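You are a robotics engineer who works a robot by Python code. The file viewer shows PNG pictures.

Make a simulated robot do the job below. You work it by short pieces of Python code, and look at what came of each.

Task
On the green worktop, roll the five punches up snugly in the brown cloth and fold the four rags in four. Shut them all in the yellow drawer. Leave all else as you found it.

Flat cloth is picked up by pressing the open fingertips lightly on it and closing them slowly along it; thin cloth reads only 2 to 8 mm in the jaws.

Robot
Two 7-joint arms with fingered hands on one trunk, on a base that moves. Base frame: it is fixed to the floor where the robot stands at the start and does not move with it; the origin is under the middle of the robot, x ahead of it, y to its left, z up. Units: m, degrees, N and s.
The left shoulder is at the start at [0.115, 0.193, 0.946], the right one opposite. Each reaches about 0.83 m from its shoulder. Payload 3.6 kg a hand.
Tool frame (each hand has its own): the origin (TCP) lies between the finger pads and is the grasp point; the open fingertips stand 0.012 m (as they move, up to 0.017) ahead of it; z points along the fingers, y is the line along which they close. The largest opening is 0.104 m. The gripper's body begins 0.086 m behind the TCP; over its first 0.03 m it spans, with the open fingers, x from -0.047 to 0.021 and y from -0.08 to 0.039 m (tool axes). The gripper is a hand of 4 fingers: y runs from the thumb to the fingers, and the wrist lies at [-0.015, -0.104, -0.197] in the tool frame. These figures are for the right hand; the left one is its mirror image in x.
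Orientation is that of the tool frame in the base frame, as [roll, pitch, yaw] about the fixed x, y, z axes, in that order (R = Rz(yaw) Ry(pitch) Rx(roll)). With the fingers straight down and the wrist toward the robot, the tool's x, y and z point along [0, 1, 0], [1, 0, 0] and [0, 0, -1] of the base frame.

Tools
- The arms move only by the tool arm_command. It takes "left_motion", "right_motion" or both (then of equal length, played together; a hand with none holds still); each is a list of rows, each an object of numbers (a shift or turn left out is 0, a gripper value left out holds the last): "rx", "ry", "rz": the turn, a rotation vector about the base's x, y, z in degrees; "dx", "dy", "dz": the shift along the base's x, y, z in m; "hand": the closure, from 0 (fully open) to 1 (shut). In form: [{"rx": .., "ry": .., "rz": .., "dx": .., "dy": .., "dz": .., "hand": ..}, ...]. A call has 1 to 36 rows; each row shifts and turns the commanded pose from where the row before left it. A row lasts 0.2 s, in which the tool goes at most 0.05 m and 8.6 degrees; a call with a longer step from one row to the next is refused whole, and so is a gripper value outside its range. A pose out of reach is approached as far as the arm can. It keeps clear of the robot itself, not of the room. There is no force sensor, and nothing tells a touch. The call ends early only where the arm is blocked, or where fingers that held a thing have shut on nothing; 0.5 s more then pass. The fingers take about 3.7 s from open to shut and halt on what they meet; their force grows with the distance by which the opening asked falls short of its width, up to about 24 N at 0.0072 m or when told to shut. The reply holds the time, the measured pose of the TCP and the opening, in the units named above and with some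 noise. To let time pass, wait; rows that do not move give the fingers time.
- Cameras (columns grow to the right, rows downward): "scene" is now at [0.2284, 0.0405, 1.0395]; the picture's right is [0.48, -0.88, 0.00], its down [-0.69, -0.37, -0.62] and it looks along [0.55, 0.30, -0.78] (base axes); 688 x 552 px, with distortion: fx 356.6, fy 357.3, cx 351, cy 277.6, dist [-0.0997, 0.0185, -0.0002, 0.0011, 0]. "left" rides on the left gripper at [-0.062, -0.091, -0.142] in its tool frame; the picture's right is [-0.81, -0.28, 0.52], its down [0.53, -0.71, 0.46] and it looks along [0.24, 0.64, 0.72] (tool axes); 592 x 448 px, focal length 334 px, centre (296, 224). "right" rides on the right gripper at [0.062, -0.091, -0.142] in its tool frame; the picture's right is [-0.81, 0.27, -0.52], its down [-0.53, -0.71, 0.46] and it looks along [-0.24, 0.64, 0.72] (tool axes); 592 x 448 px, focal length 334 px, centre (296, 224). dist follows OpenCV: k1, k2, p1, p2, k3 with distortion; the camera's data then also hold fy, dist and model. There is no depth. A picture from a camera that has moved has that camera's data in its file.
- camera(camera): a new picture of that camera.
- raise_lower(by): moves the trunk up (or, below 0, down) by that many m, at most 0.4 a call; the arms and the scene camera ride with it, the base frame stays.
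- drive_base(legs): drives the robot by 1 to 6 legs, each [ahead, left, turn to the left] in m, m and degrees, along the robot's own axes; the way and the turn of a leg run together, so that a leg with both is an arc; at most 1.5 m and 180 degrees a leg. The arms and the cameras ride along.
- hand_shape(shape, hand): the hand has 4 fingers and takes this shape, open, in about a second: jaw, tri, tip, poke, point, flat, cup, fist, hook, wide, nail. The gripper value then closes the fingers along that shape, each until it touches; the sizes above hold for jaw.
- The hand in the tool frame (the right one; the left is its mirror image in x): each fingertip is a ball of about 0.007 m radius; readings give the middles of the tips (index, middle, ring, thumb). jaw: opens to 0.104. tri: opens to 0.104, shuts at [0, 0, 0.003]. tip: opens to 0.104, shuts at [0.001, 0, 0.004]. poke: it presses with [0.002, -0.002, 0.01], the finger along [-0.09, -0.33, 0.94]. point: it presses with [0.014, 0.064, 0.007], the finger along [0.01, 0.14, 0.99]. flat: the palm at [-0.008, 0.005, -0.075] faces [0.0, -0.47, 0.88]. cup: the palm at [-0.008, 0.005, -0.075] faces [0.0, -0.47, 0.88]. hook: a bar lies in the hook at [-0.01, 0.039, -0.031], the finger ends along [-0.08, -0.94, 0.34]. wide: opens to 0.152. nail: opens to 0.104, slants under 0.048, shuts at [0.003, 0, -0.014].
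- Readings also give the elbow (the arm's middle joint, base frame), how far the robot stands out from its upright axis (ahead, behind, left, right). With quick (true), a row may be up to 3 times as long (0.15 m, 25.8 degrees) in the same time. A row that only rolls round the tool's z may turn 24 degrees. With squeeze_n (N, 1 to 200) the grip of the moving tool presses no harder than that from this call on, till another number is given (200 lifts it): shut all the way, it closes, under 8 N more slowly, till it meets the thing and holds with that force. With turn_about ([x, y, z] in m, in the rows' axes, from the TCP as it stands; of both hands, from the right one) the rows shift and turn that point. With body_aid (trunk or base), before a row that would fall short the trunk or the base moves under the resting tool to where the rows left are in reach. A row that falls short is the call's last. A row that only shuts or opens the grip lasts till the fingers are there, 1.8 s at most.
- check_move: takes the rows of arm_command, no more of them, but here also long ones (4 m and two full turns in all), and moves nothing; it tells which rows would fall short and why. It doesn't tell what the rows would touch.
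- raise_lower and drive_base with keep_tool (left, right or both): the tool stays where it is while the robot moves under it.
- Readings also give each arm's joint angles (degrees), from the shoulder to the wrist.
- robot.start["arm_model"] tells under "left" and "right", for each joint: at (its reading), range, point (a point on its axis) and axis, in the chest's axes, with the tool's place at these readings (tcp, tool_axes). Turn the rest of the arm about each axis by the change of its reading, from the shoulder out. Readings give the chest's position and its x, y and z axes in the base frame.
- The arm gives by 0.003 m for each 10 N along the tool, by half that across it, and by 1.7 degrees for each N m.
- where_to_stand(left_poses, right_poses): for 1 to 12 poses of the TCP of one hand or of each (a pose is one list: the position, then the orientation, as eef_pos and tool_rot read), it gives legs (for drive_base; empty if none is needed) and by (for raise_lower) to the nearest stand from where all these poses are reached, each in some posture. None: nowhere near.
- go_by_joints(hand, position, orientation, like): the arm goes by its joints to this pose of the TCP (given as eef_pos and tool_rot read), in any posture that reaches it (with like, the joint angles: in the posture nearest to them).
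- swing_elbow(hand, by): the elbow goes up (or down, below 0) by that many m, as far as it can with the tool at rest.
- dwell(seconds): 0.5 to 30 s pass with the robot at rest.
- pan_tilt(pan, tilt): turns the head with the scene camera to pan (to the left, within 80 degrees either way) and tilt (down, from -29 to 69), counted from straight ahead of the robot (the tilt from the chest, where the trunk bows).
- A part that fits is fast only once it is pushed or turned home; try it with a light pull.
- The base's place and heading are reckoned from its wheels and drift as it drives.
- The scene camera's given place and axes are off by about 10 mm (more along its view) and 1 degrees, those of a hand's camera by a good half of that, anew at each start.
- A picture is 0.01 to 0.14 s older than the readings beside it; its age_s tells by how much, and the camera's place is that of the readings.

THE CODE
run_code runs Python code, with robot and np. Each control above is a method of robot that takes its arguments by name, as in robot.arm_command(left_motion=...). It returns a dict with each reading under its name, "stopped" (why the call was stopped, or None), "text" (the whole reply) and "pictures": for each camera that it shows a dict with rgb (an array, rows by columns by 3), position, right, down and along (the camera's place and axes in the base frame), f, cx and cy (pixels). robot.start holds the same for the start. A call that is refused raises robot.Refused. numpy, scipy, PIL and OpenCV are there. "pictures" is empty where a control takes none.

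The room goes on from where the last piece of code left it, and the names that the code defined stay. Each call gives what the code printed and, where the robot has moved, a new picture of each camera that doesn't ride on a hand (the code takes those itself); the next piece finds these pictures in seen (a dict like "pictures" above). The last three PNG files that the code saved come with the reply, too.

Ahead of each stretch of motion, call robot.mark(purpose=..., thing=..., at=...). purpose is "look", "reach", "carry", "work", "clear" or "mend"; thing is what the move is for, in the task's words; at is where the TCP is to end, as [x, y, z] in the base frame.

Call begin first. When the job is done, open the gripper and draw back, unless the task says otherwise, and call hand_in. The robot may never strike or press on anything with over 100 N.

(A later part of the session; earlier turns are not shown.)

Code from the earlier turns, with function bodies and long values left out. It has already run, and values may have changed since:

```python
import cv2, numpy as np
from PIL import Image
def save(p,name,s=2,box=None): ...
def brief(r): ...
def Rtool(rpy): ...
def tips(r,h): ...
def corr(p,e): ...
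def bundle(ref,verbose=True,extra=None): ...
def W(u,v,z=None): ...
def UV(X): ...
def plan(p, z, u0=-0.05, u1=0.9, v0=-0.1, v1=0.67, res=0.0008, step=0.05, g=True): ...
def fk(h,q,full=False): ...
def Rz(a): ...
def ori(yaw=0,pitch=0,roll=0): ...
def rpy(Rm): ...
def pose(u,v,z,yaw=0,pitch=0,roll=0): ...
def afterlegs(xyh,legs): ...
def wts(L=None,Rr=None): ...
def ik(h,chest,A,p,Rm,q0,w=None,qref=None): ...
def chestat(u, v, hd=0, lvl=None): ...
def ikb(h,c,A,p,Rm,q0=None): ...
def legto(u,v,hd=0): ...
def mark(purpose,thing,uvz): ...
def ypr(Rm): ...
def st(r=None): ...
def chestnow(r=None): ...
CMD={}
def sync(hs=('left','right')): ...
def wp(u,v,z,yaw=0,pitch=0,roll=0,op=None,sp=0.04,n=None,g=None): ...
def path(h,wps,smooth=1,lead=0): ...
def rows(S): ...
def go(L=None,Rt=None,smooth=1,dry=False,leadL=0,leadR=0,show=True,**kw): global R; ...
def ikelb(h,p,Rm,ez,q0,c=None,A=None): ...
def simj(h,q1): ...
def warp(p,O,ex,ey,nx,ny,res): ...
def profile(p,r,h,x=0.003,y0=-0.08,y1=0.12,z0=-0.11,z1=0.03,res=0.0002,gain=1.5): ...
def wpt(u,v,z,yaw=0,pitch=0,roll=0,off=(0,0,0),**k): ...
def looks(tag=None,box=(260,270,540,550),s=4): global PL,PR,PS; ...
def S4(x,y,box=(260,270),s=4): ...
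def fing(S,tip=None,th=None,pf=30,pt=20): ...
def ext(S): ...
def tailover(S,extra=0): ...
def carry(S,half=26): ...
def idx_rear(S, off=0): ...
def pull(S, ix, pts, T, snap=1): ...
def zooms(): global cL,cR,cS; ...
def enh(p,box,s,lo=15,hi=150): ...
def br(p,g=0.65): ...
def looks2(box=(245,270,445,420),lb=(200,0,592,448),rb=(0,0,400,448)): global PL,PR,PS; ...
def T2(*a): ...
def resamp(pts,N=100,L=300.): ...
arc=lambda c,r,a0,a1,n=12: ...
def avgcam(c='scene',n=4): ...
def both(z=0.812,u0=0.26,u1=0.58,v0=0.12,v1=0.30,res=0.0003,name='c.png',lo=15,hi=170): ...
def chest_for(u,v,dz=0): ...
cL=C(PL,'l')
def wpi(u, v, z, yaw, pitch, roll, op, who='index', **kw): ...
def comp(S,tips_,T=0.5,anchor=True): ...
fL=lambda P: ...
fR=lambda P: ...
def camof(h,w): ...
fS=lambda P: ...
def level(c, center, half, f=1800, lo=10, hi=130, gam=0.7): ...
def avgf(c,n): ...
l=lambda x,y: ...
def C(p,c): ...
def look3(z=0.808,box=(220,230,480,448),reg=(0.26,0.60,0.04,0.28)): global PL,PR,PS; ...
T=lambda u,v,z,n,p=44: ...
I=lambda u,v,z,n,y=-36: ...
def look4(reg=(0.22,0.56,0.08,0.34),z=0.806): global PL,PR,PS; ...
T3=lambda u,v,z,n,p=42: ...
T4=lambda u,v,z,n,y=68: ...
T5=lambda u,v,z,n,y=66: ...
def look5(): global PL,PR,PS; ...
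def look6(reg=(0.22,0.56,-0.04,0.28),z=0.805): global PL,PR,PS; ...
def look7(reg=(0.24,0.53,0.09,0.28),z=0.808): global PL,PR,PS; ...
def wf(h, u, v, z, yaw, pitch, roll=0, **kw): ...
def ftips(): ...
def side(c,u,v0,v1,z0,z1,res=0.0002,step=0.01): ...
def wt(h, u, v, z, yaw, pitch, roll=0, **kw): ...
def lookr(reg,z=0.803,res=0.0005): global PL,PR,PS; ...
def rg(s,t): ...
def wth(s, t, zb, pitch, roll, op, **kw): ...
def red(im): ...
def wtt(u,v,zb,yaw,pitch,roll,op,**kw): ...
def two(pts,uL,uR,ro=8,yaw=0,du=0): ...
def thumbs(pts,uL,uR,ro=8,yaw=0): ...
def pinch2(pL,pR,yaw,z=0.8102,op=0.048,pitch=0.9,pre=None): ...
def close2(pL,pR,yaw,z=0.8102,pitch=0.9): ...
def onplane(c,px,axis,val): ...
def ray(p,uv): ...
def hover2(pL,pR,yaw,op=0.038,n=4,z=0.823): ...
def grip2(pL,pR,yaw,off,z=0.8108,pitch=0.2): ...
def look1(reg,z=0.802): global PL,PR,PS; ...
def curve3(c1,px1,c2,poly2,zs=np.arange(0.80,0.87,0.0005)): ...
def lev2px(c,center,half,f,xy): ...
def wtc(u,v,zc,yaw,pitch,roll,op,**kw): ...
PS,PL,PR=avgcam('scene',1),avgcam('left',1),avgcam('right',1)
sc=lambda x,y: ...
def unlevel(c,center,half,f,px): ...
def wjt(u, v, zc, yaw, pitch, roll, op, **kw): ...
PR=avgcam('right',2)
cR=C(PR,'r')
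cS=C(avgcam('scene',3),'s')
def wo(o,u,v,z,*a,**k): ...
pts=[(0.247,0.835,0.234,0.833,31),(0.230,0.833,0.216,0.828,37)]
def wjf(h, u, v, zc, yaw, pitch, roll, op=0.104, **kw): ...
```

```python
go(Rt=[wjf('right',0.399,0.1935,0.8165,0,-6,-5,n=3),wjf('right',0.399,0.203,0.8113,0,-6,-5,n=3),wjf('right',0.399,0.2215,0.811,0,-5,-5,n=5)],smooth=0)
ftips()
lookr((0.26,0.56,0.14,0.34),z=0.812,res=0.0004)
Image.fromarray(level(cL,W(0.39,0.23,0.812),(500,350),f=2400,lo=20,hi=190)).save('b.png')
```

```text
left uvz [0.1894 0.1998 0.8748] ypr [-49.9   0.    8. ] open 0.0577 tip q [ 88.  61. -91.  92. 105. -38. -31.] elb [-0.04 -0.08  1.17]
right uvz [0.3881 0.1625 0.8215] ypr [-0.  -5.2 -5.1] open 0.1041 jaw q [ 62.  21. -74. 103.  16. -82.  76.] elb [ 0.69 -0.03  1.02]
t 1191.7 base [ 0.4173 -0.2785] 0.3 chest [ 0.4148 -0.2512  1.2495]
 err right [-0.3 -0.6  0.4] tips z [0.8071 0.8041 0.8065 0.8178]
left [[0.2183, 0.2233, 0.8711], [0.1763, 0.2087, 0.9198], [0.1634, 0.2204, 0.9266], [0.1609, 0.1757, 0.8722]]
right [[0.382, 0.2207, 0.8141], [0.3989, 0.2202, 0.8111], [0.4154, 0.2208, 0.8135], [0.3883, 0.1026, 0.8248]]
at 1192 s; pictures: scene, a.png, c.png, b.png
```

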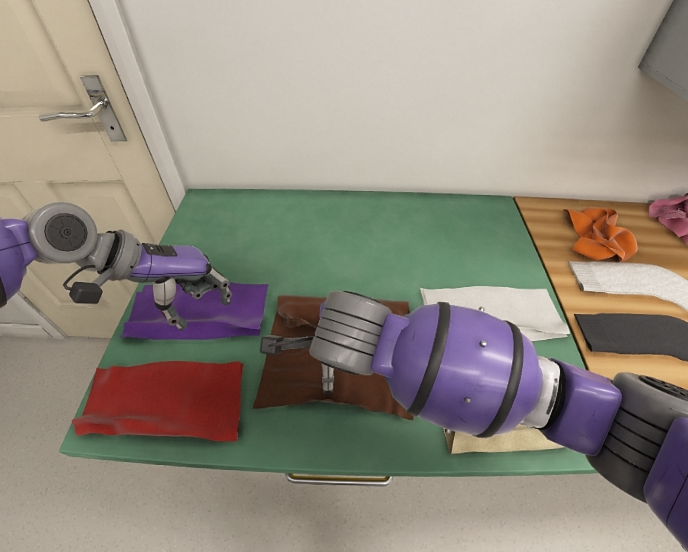

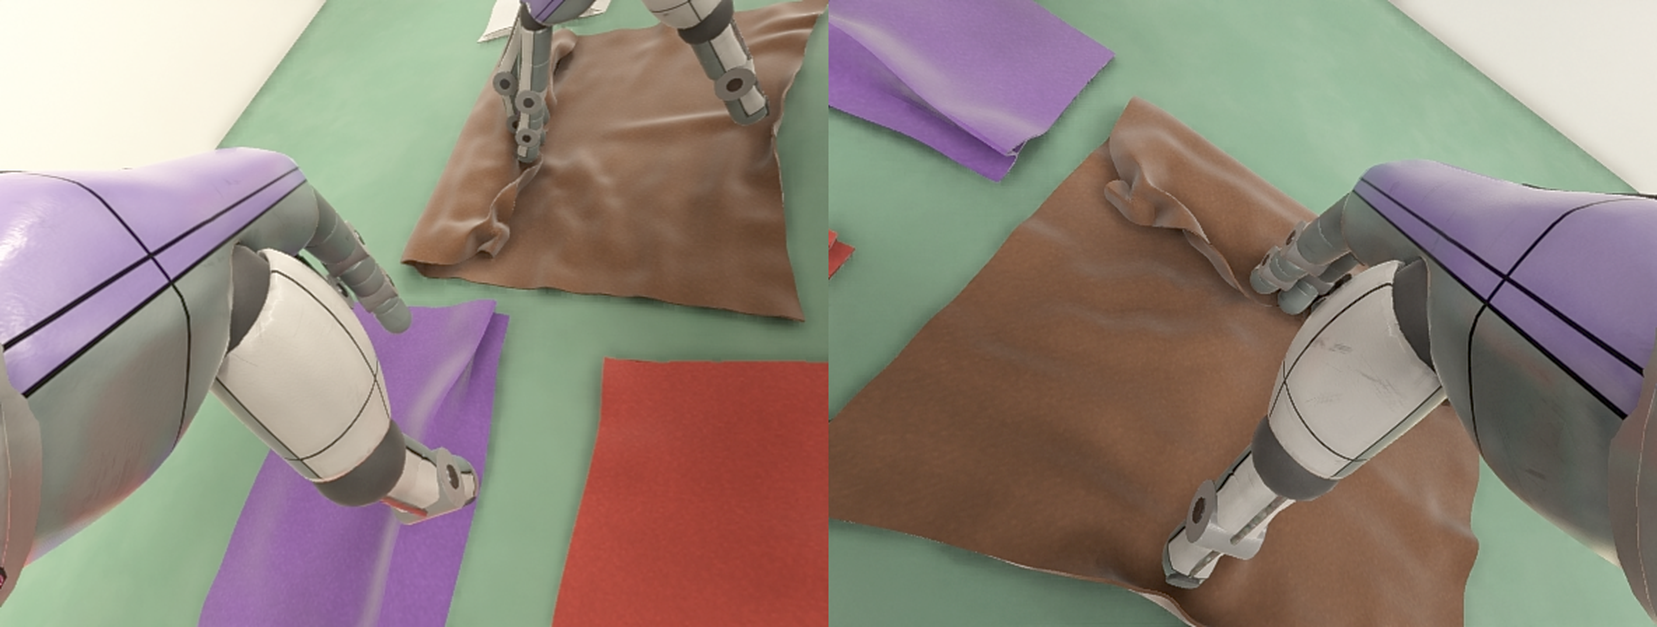

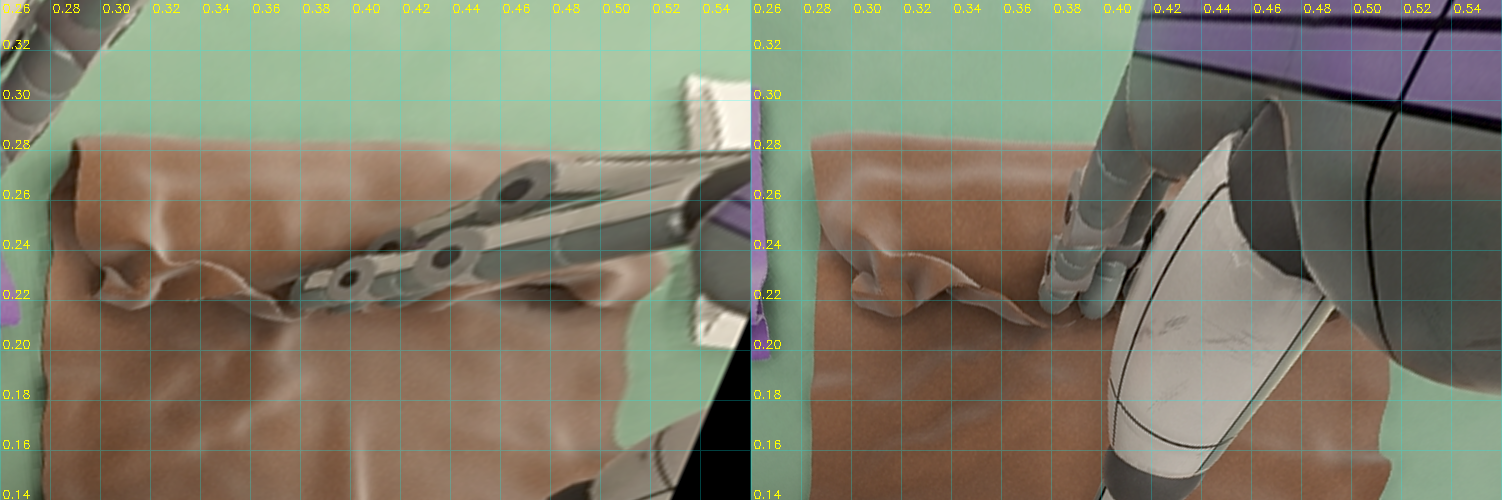

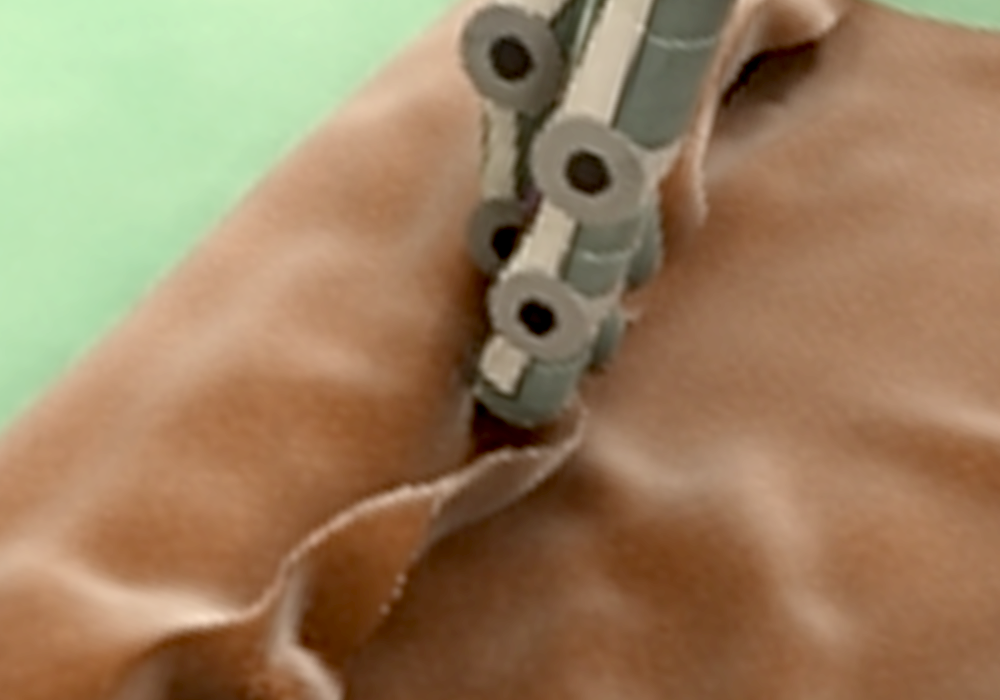

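```python
mark('reach','punches in the brown cloth',UV(wt('right',0.472,0.34,0.85,0,26,10)['p']))
go(Rt=[wjf('right',0.399,0.216,0.83,0,-4,-5,n=3),wp(0.46,0.20,0.872,0,10,2,n=4)],L=[wp(0.25,0.22,0.878,-24,10,0,n=7)],show=False)
R=robot.hand_shape(shape='flat',hand='right');sync(['right']);CMD['right'][2]=0
R=robot.hand_shape(shape='flat',hand='left');sync(['left']);CMD['left'][2]=0
go(Rt=[wt('right',0.472,0.335,0.856,0,26,10,n=6)],L=[wt('left',0.333,0.335,0.856,0,26,-10,n=6)],squeeze_n=200)
ftips()
lookr((0.26,0.56,0.14,0.34),z=0.812,res=0.0004)
```

```text
left uvz [0.284  0.3006 0.7961] ypr [ -0.   26.1 -10. ] open 0.096 flat q [ 60.  30. -76.  85. -22. -61.  84.] elb [ 0.09 -0.05  1.02]
right uvz [0.5208 0.301  0.7961] ypr [ 0.3 26.  10.2] open 0.0 flat q [ 62.  28. -79.  84. -20. -64.  86.] elb [ 0.72 -0.03  1.03]
t 1197.9 base [ 0.4173 -0.2785] 0.3 chest [ 0.4147 -0.2514  1.2494]
 err left [-0.8 -0.4  0.2] tips z [0.8516 0.8549 0.8556 0.8496]
 err right [0.6 0.  0.2] tips z [0.8461 0.8533 0.8589 0.8488]
left [[0.2987, 0.3768, 0.8586], [0.2763, 0.3868, 0.8619], [0.2562, 0.3751, 0.8626], [0.3317, 0.3349, 0.8566]]
right [[0.5062, 0.3772, 0.8531], [0.5277, 0.3866, 0.8603], [0.5484, 0.3762, 0.8659], [0.473, 0.3342, 0.8558]]
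at 1198 s; pictures: scene, a.png, b.png, c.png
```

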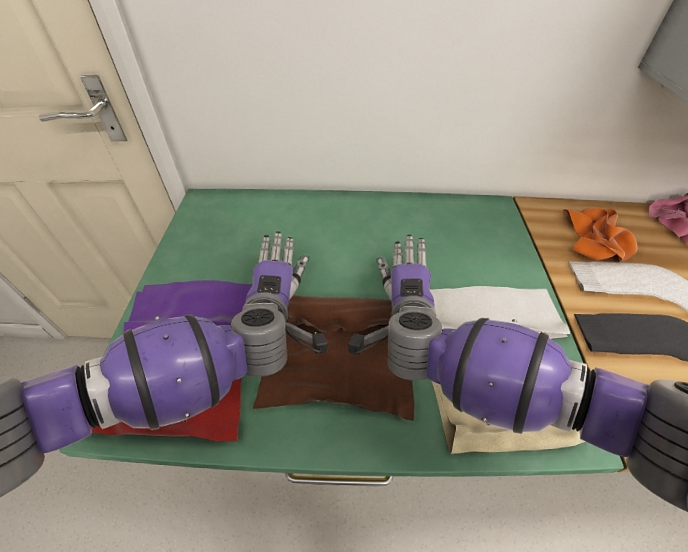

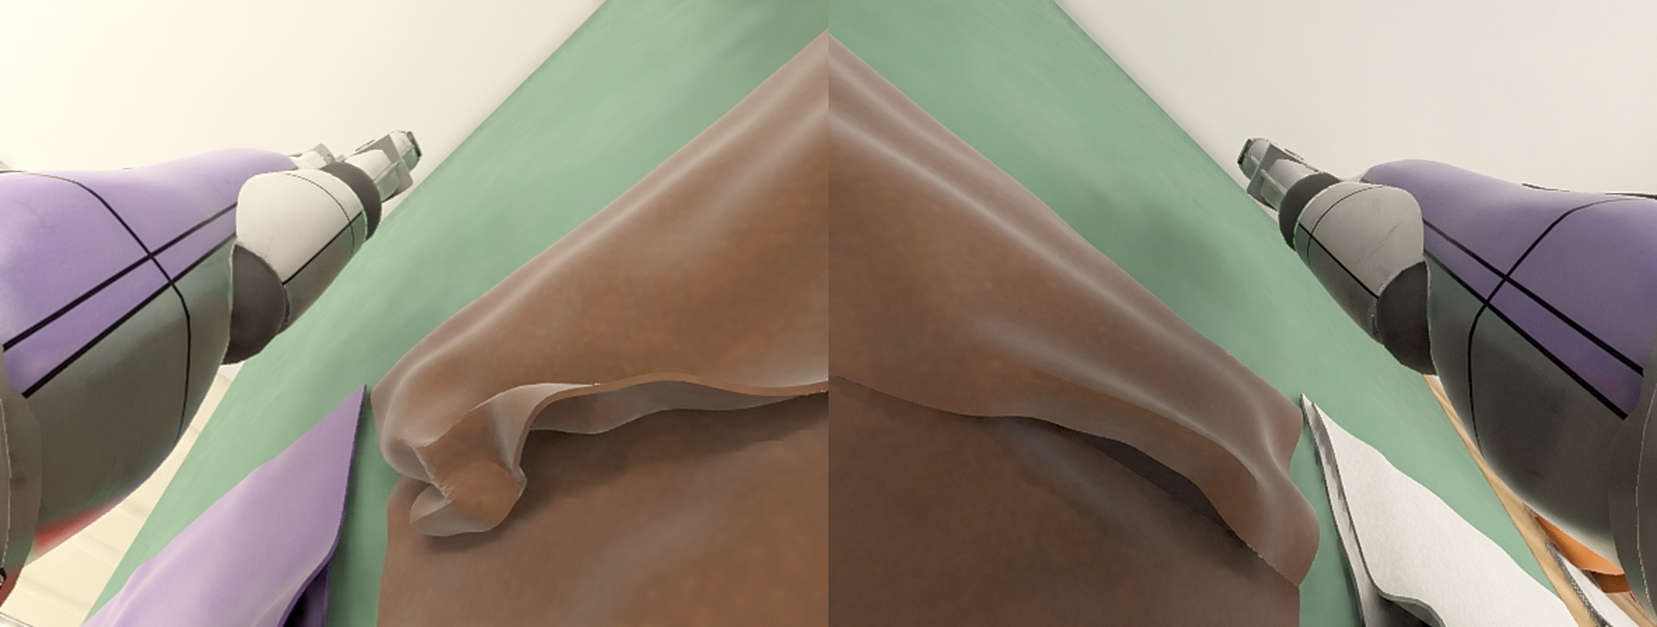

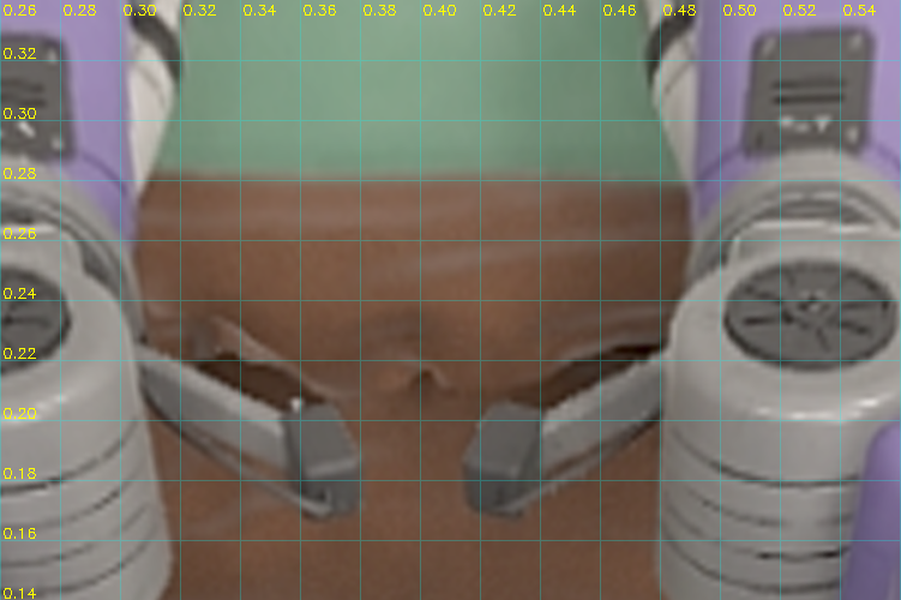

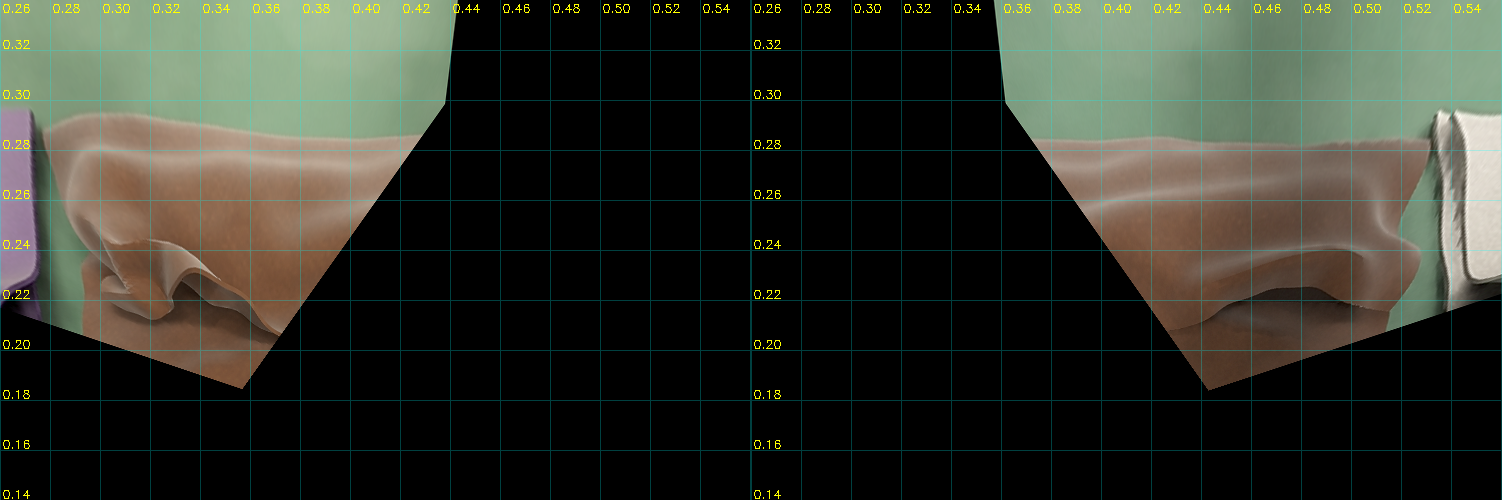

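```python
def bar(pts,uL=0.340,uR=0.474):
    # pts: vL,zL,vR,zR,n
    return dict(L=[wt('left',uL,p[0],p[1],0,26,-10,n=p[4]) for p in pts],Rt=[wt('right',uR,p[2],p[3],0,26,11,n=p[4]) for p in pts])
def lookb(reg,z=0.812):
    global PS,PL,PR
    PS,PL,PR=avgcam('scene',3),avgcam('left',2),avgcam('right',2);zooms()
    save(np.hstack([br(PL,0.55)['rgb'],br(PR,0.55)['rgb']]),'a.png',1.4)
    save(plan(br(cS),z,*reg,res=0.0004,step=0.02),'b.png',1.2)
go(**bar([(0.330,0.826,0.336,0.826,3),(0.330,0.8168,0.336,0.8168,3),(0.330,0.8168,0.336,0.8168,1)]))
print(np.round(np.array(R['left_fingertips'])[3],4),np.round(np.array(R['right_fingertips'])[3],4))
mark('work','punches in the brown cloth: roll',UV(wt('right',0.474,0.14,0.822,0,26,11)['p']))
go(**bar([(0.285,0.8185,0.291,0.8185,5)]))
lookb((0.26,0.56,0.10,0.32))
```

```text
left uvz [0.292  0.2954 0.7589] ypr [ 0.1 26.  -9.6] open 0.096 flat q [ 57.  26. -76.  78. -26. -57.  89.] elb [ 0.11 -0.06  1.01]
right uvz [0.523  0.3022 0.7593] ypr [-0.1 25.9 10.5] open 0.0 flat q [ 60.  24. -81.  76. -24. -60.  91.] elb [ 0.71 -0.04  1.02]
t 1199.8 base [ 0.4173 -0.2784] 0.3 chest [ 0.4149 -0.2519  1.2498]
 err left [ 0.2 -0.6  2.2] tips z [0.8145 0.8176 0.8221 0.8123]
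 err right [0.1 0.6 1.8] tips z [0.8091 0.8163 0.822  0.8134]
[-0.0409  0.0573 -0.0467] [ 0.04    0.0575 -0.0481]
left uvz [0.2921 0.2503 0.7602] ypr [ 0.1 26.1 -9.7] open 0.096 flat q [ 53.  30. -78.  88. -29. -63.  89.] elb [ 0.09 -0.08  1.  ]
right uvz [0.5232 0.257  0.7601] ypr [ 0.  26.  10.7] open 0.0 flat q [ 57.  28. -82.  86. -27. -67.  91.] elb [ 0.73 -0.06  1.01]
t 1202.1 base [ 0.4173 -0.2785] 0.3 chest [ 0.4147 -0.2514  1.2492]
 err left [ 0.3 -0.7  1.8] tips z [0.8159 0.819  0.8219 0.8147]
 err right [0.3 0.3 0.9] tips z [0.81   0.8173 0.823  0.8131]
at 1202 s; pictures: scene, a.png, b.png
```

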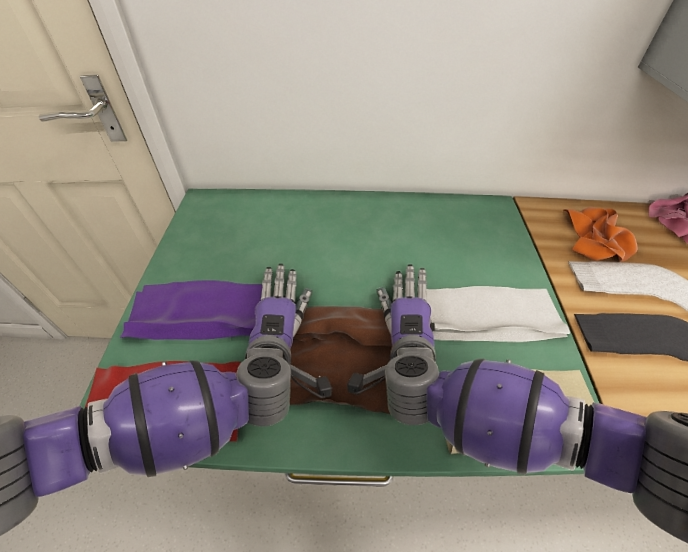

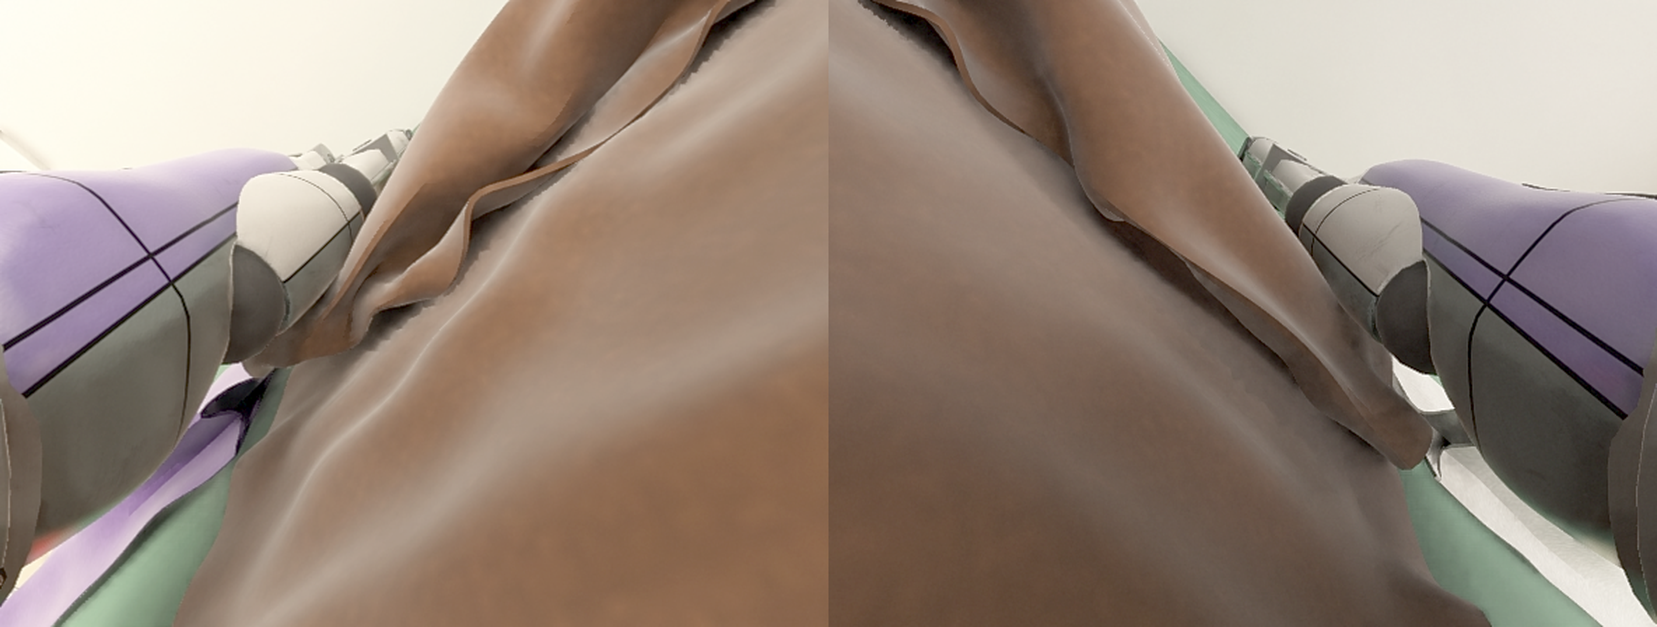

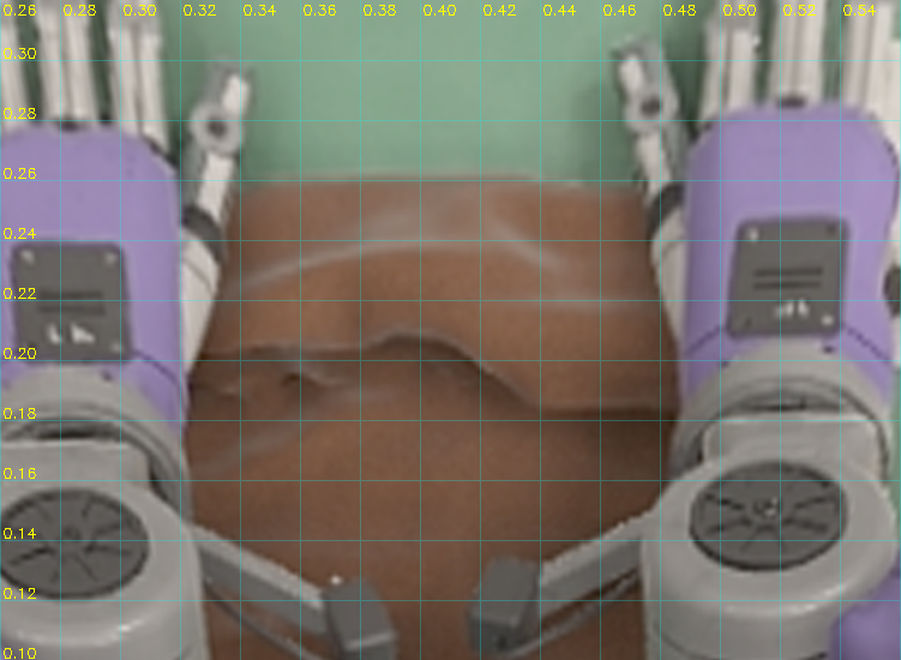

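```python
mark('work','brown cloth: tuck the right part of the hem',(0.465,0.135,0.822))
go(Rt=[wt('right',0.476,0.29,0.845,0,26,10,n=2),wp(0.50,0.19,0.835,0,14,3,n=3),wp(0.485,0.14,0.865,0,4,-3,n=3)],show=False)
R=robot.hand_shape(shape='jaw',hand='right');sync(['right']);CMD['right'][2]=0
go(Rt=[wjf('right',0.477,0.168,0.84,0,-5,-5,n=3),wjf('right',0.476,0.167,0.826,0,-5,-5,n=2)])
ftips()
lookr((0.36,0.56,0.12,0.30),z=0.812,res=0.0003)
```

```text
left uvz [0.2924 0.2504 0.76  ] ypr [ 0.1 26.  -9.7] open 0.096 flat q [ 53.  30. -78.  88. -29. -63.  89.] elb [ 0.09 -0.08  1.01]
right uvz [0.4655 0.1081 0.8359] ypr [ 0.1 -5.2 -4.6] open 0.1006 jaw q [ 59.  38. -75. 122.  16. -84.  80.] elb [ 0.77 -0.06  1.04]
t 1207.1 base [ 0.4173 -0.2785] 0.3 chest [ 0.4149 -0.2515  1.2498]
 err right [ 0.1 -0.6 -0.2] tips z [0.8226 0.8181 0.821  0.8325]
left [[0.3068, 0.3268, 0.8225], [0.2844, 0.3368, 0.8257], [0.2648, 0.3262, 0.8286], [0.3343, 0.2848, 0.8216]]
right [[0.4595, 0.1658, 0.8296], [0.4765, 0.1661, 0.8251], [0.494, 0.167, 0.828], [0.4658, 0.0494, 0.8395]]
at 1207 s; pictures: scene, a.png, b.png, c.png
```

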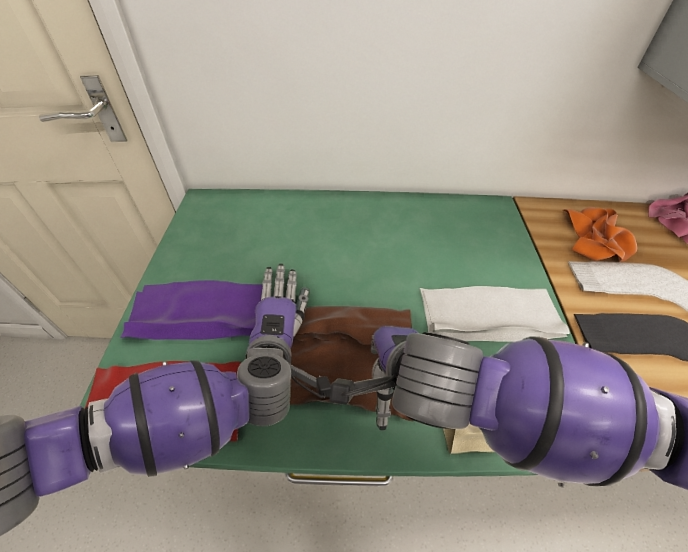

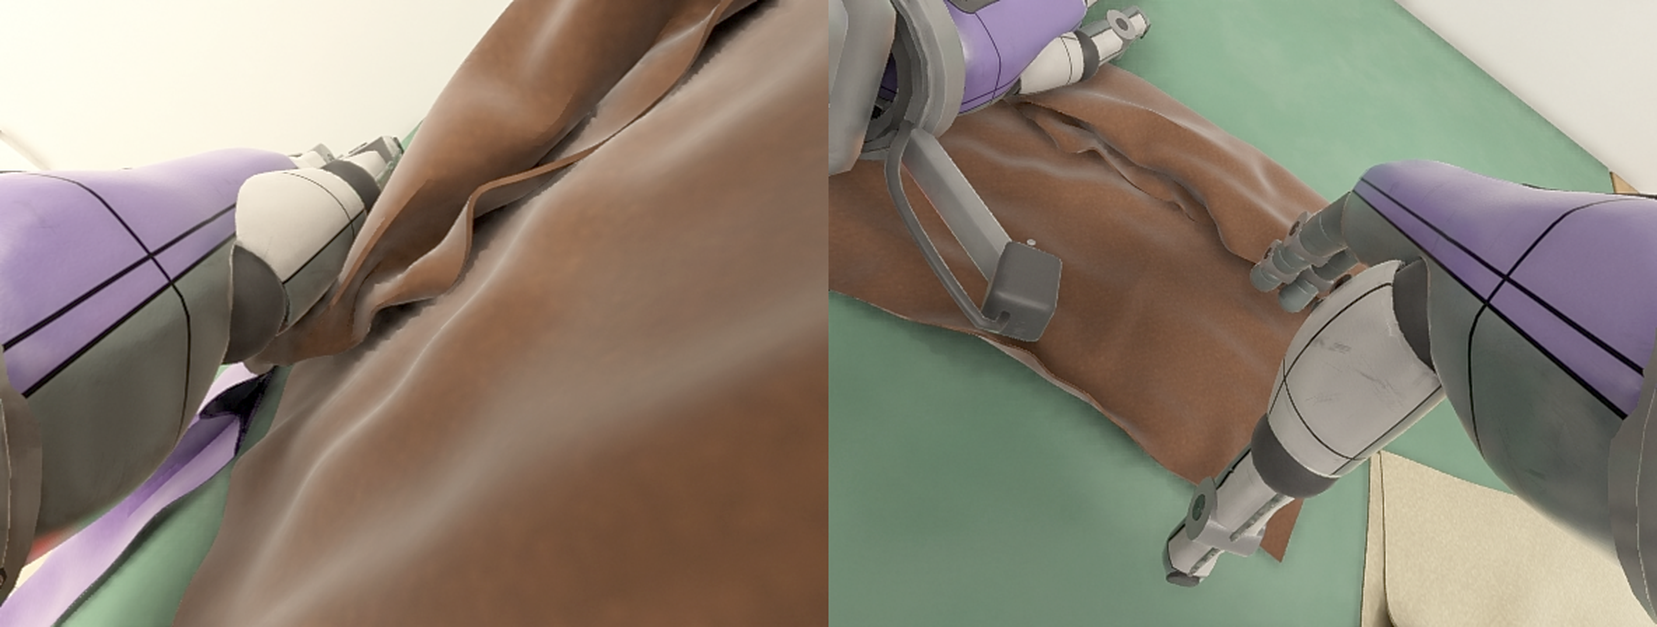

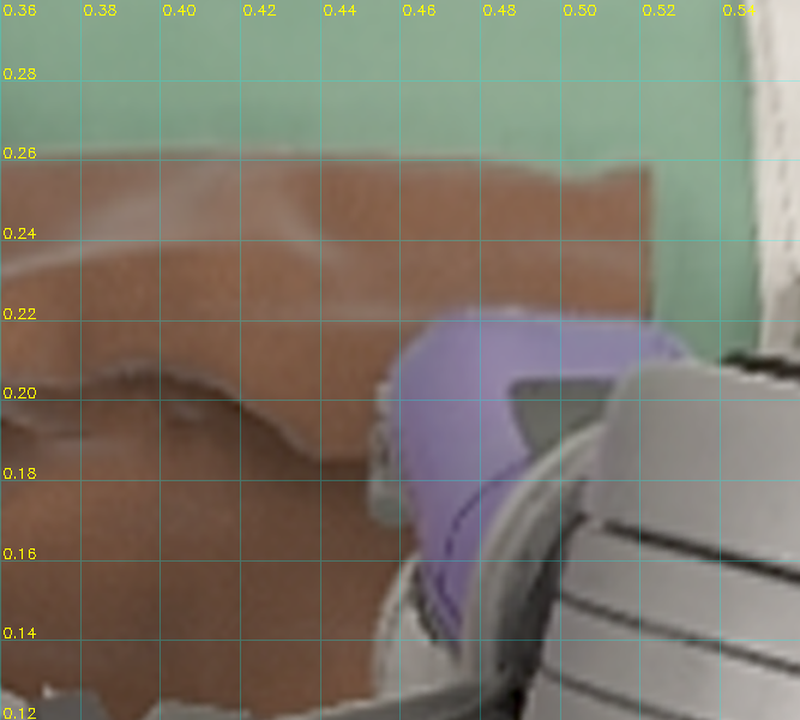

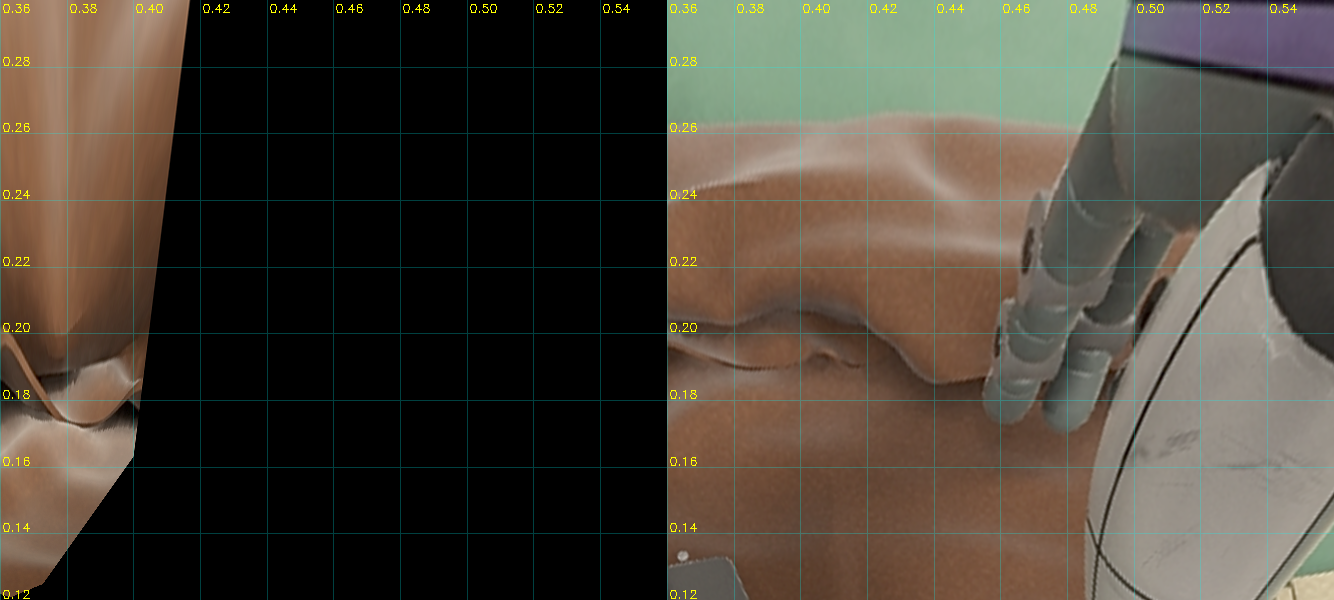

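```python
go(Rt=[wjf('right',0.473,0.175,0.8138,0,-5,-5,n=3),wjf('right',0.473,0.185,0.8115,0,-5,-5,n=2),wjf('right',0.473,0.1975,0.8112,0,-5,-5,n=3)],smooth=0)
ftips();PR0=avgcam('right',2)
go(Rt=[wjf('right',0.473,0.192,0.828,0,-4,-5,n=3),wp(0.49,0.17,0.865,0,8,0,n=3)],show=False)
R=robot.hand_shape(shape='flat',hand='right');sync(['right']);CMD['right'][2]=0
go(Rt=[wt('right',0.474,0.305,0.85,0,26,11,n=5)])
lookb((0.26,0.56,0.10,0.32));save(br(PR0),'c.png',1.6)
```

```text
left uvz [0.2918 0.2505 0.7598] ypr [ 0.1 26.  -9.7] open 0.096 flat q [ 53.  30. -78.  88. -29. -63.  89.] elb [ 0.09 -0.08  1.01]
right uvz [0.4627 0.1394 0.8212] ypr [ 0.1 -5.2 -4.6] open 0.1006 jaw q [ 60.  35. -74. 114.  17. -79.  77.] elb [ 0.76 -0.05  1.04]
t 1209.2 base [ 0.4173 -0.2785] 0.3 chest [ 0.4148 -0.2515  1.2497]
 err right [ 0.3  0.3 -0.1] tips z [0.8079 0.8034 0.8063 0.8178]
left [[0.3062, 0.3269, 0.8223], [0.2838, 0.3368, 0.8255], [0.2642, 0.3263, 0.8284], [0.3352, 0.2854, 0.8217]]
right [[0.4567, 0.1972, 0.8149], [0.4737, 0.1974, 0.8104], [0.4912, 0.1983, 0.8133], [0.463, 0.0807, 0.8248]]
left uvz [0.2921 0.2504 0.7597] ypr [ 0.1 26.  -9.7] open 0.096 flat q [ 53.  30. -78.  88. -29. -63.  89.] elb [ 0.09 -0.08  1.  ]
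right uvz [0.5232 0.2705 0.7904] ypr [-0.2 25.9 11.1] open 0.0 flat q [ 59.  29. -80.  90. -23. -69.  87.] elb [ 0.73 -0.05  1.02]
t 1213.3 base [ 0.4173 -0.2784] 0.3 chest [ 0.4149 -0.2513  1.2496]
 err right [ 0.3 -0.2 -0.3] tips z [0.8444 0.8487 0.8527 0.8429]
at 1213 s; pictures: scene, a.png, b.png, c.png
```

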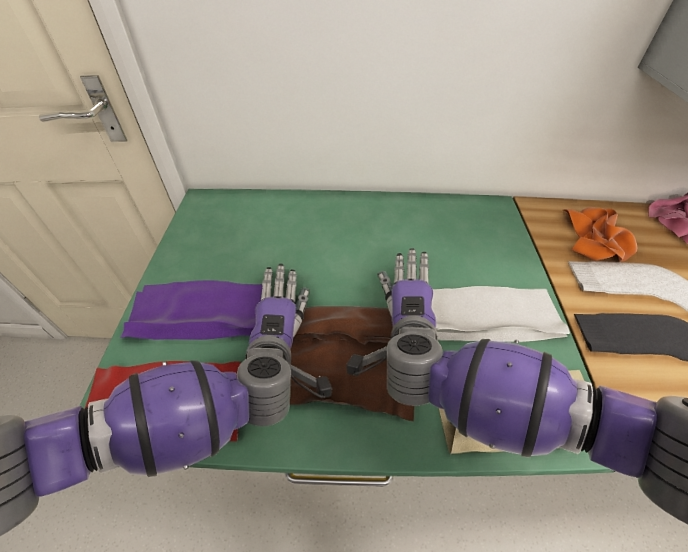

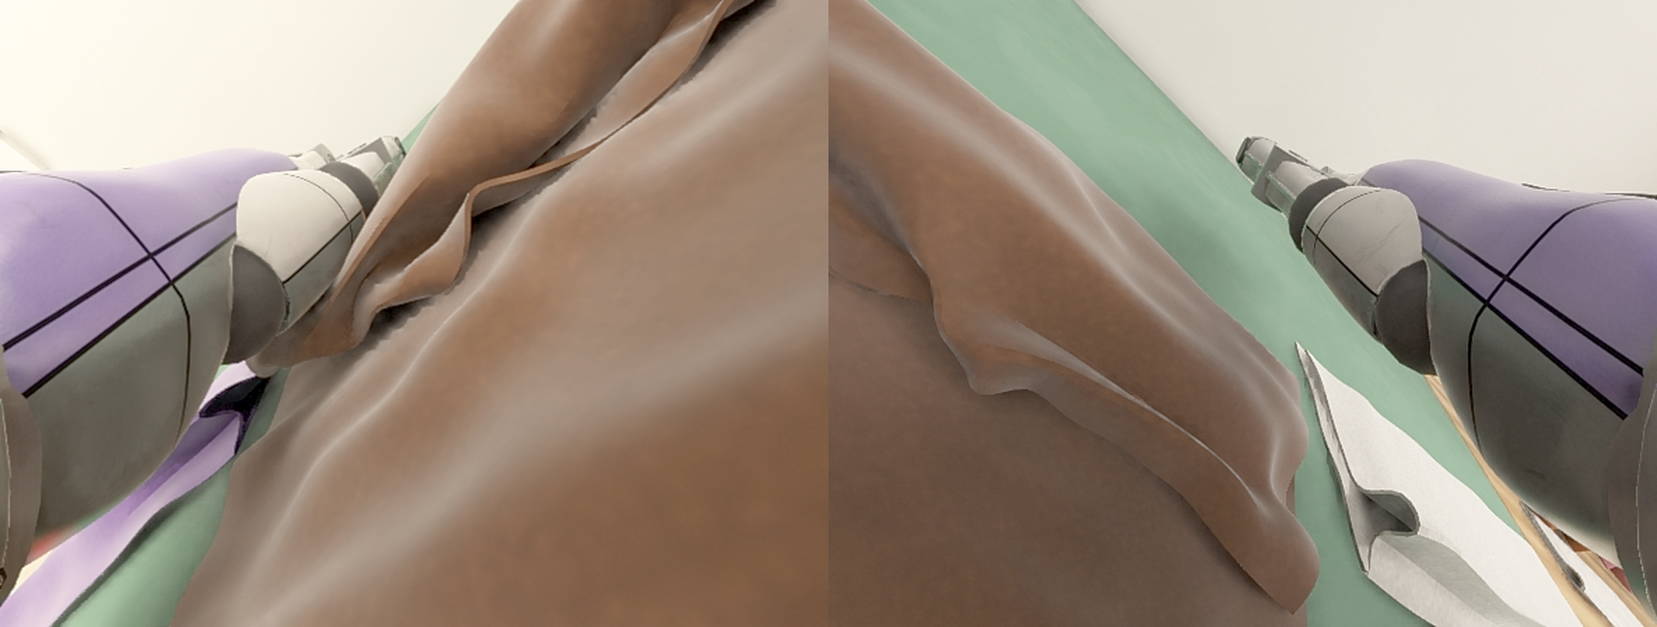

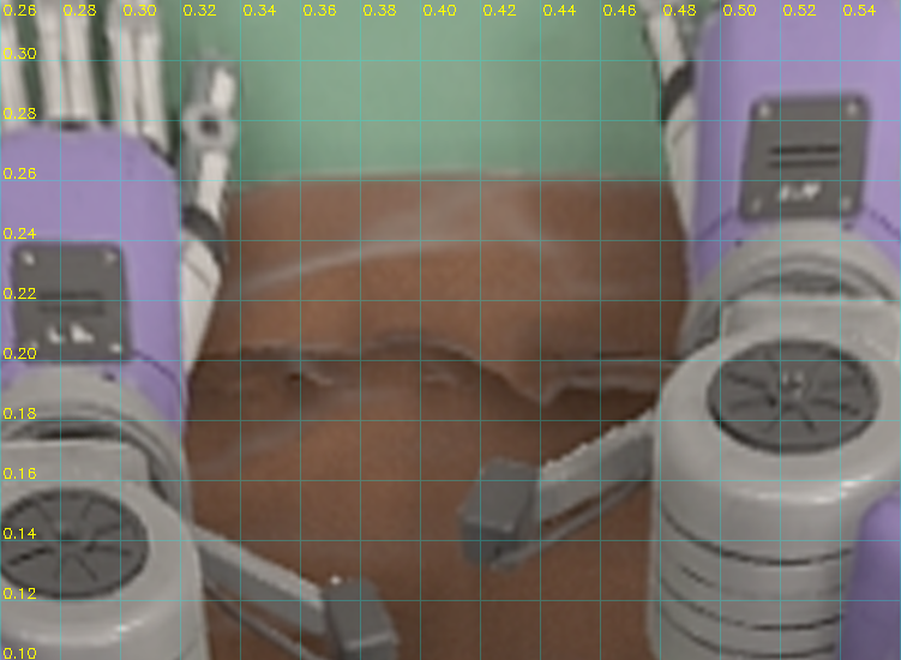

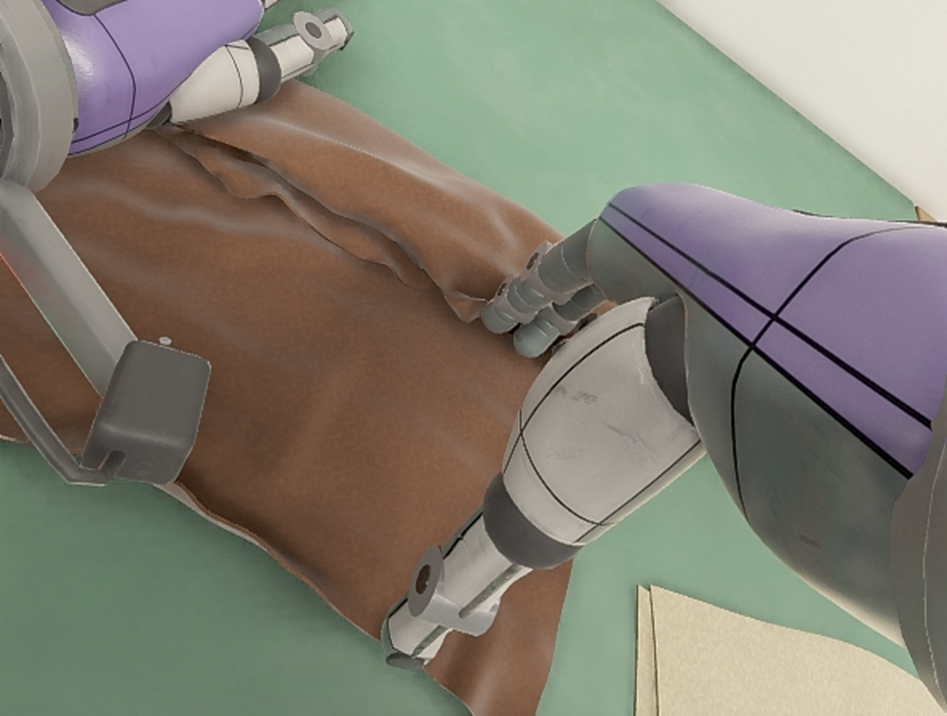

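```python
mark('work','punches in the brown cloth: roll',UV(wt('right',0.474,0.14,0.822,0,26,11)['p']))
go(Rt=[wt('right',0.474,0.298,0.826,0,26,11,n=2),wt('right',0.474,0.298,0.8175,0,26,11,n=3)],show=False)
go(**bar([(0.240,0.8208,0.253,0.820,5)]))
lookb((0.26,0.56,0.08,0.30))
```

```text
left uvz [0.2916 0.2055 0.7612] ypr [-0.1 26.1 -9.9] open 0.096 flat q [ 49.  33. -79.  96. -32. -69.  90.] elb [ 0.07 -0.1   1.  ]
right uvz [0.5236 0.219  0.7613] ypr [-0.4 26.  10.8] open 0.0 flat q [ 53.  31. -83.  93. -29. -72.  92.] elb [ 0.74 -0.07  1.01]
t 1216.7 base [ 0.4173 -0.2785] 0.3 chest [ 0.4147 -0.2512  1.2493]
 err left [-0.2 -0.5  0.5] tips z [0.8168 0.82   0.823  0.8151]
 err right [0.7 0.3 0.6] tips z [0.8165 0.8197 0.8236 0.8146]
at 1217 s; pictures: scene, a.png, b.png
```

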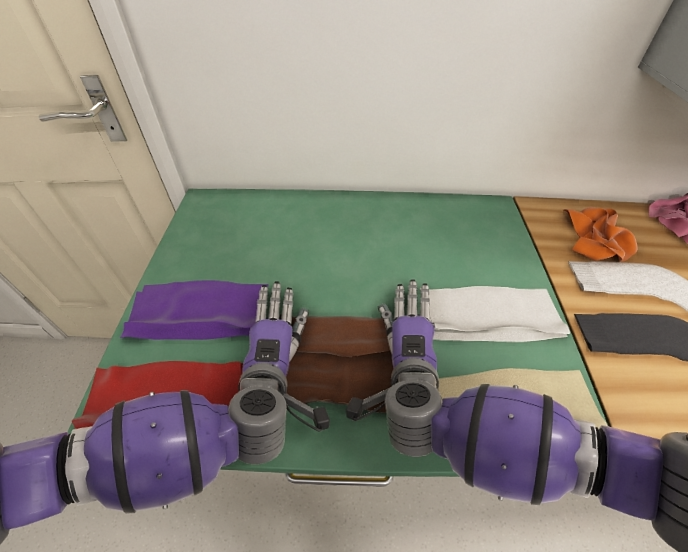

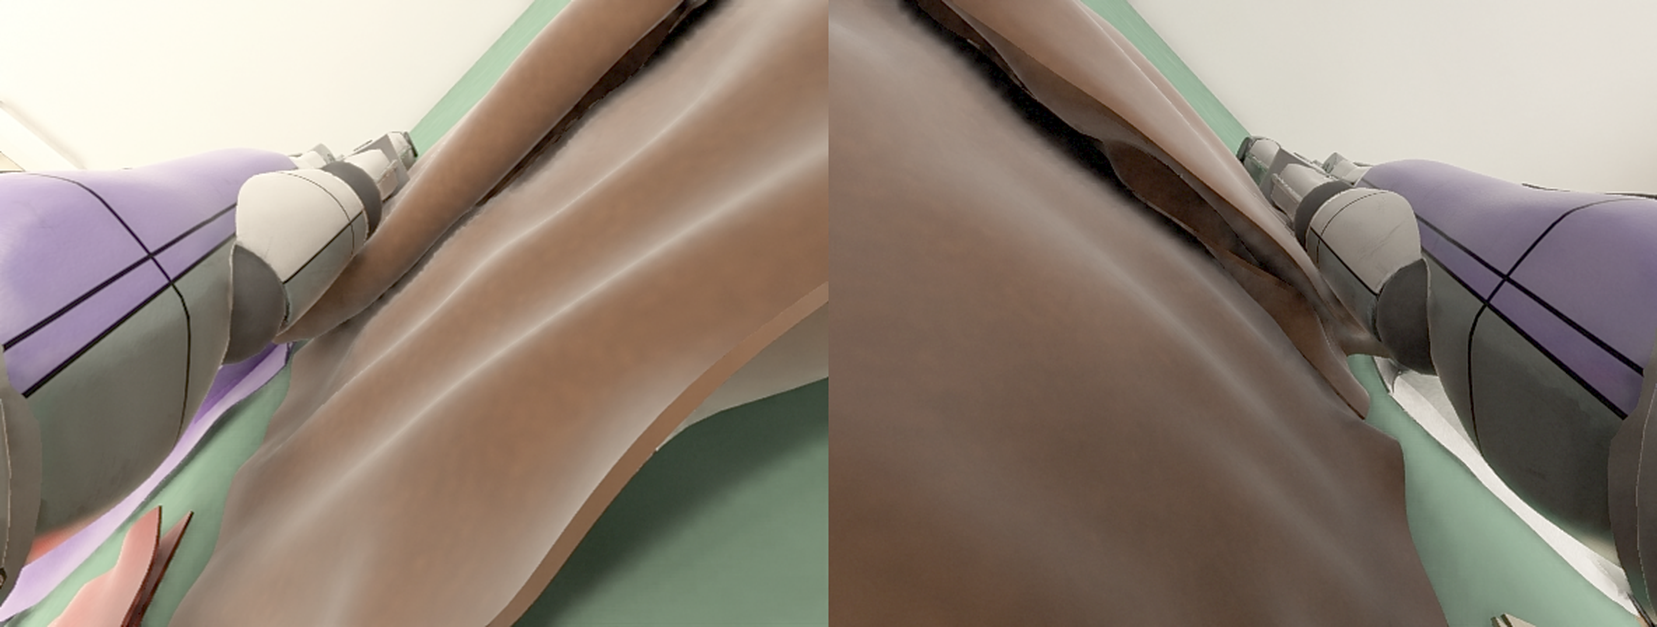

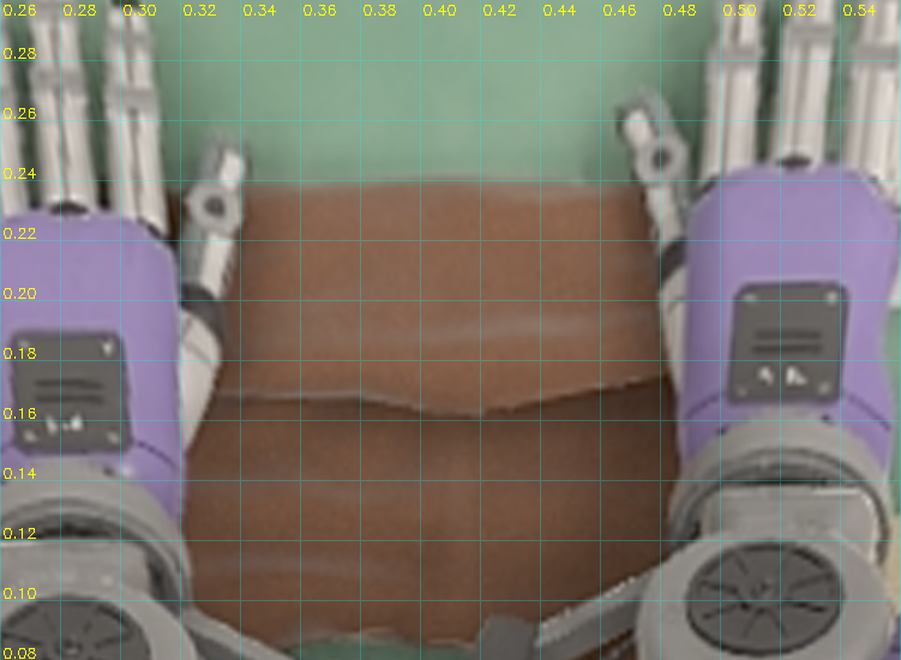

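```python
Image.fromarray(level(cR,W(0.44,0.17,0.81),(700,260),f=900,lo=0,hi=170,gam=0.55)).save('a.png')
Image.fromarray(level(cL,W(0.35,0.17,0.81),(700,260),f=900,lo=0,hi=170,gam=0.55)).save('b.png')
print(UV(cL['position']),UV(cR['position']))
```

```text
[0.3701 0.0643 0.8353] [0.4363 0.0784 0.8356]
at 1217 s; pictures: a.png, b.png
```

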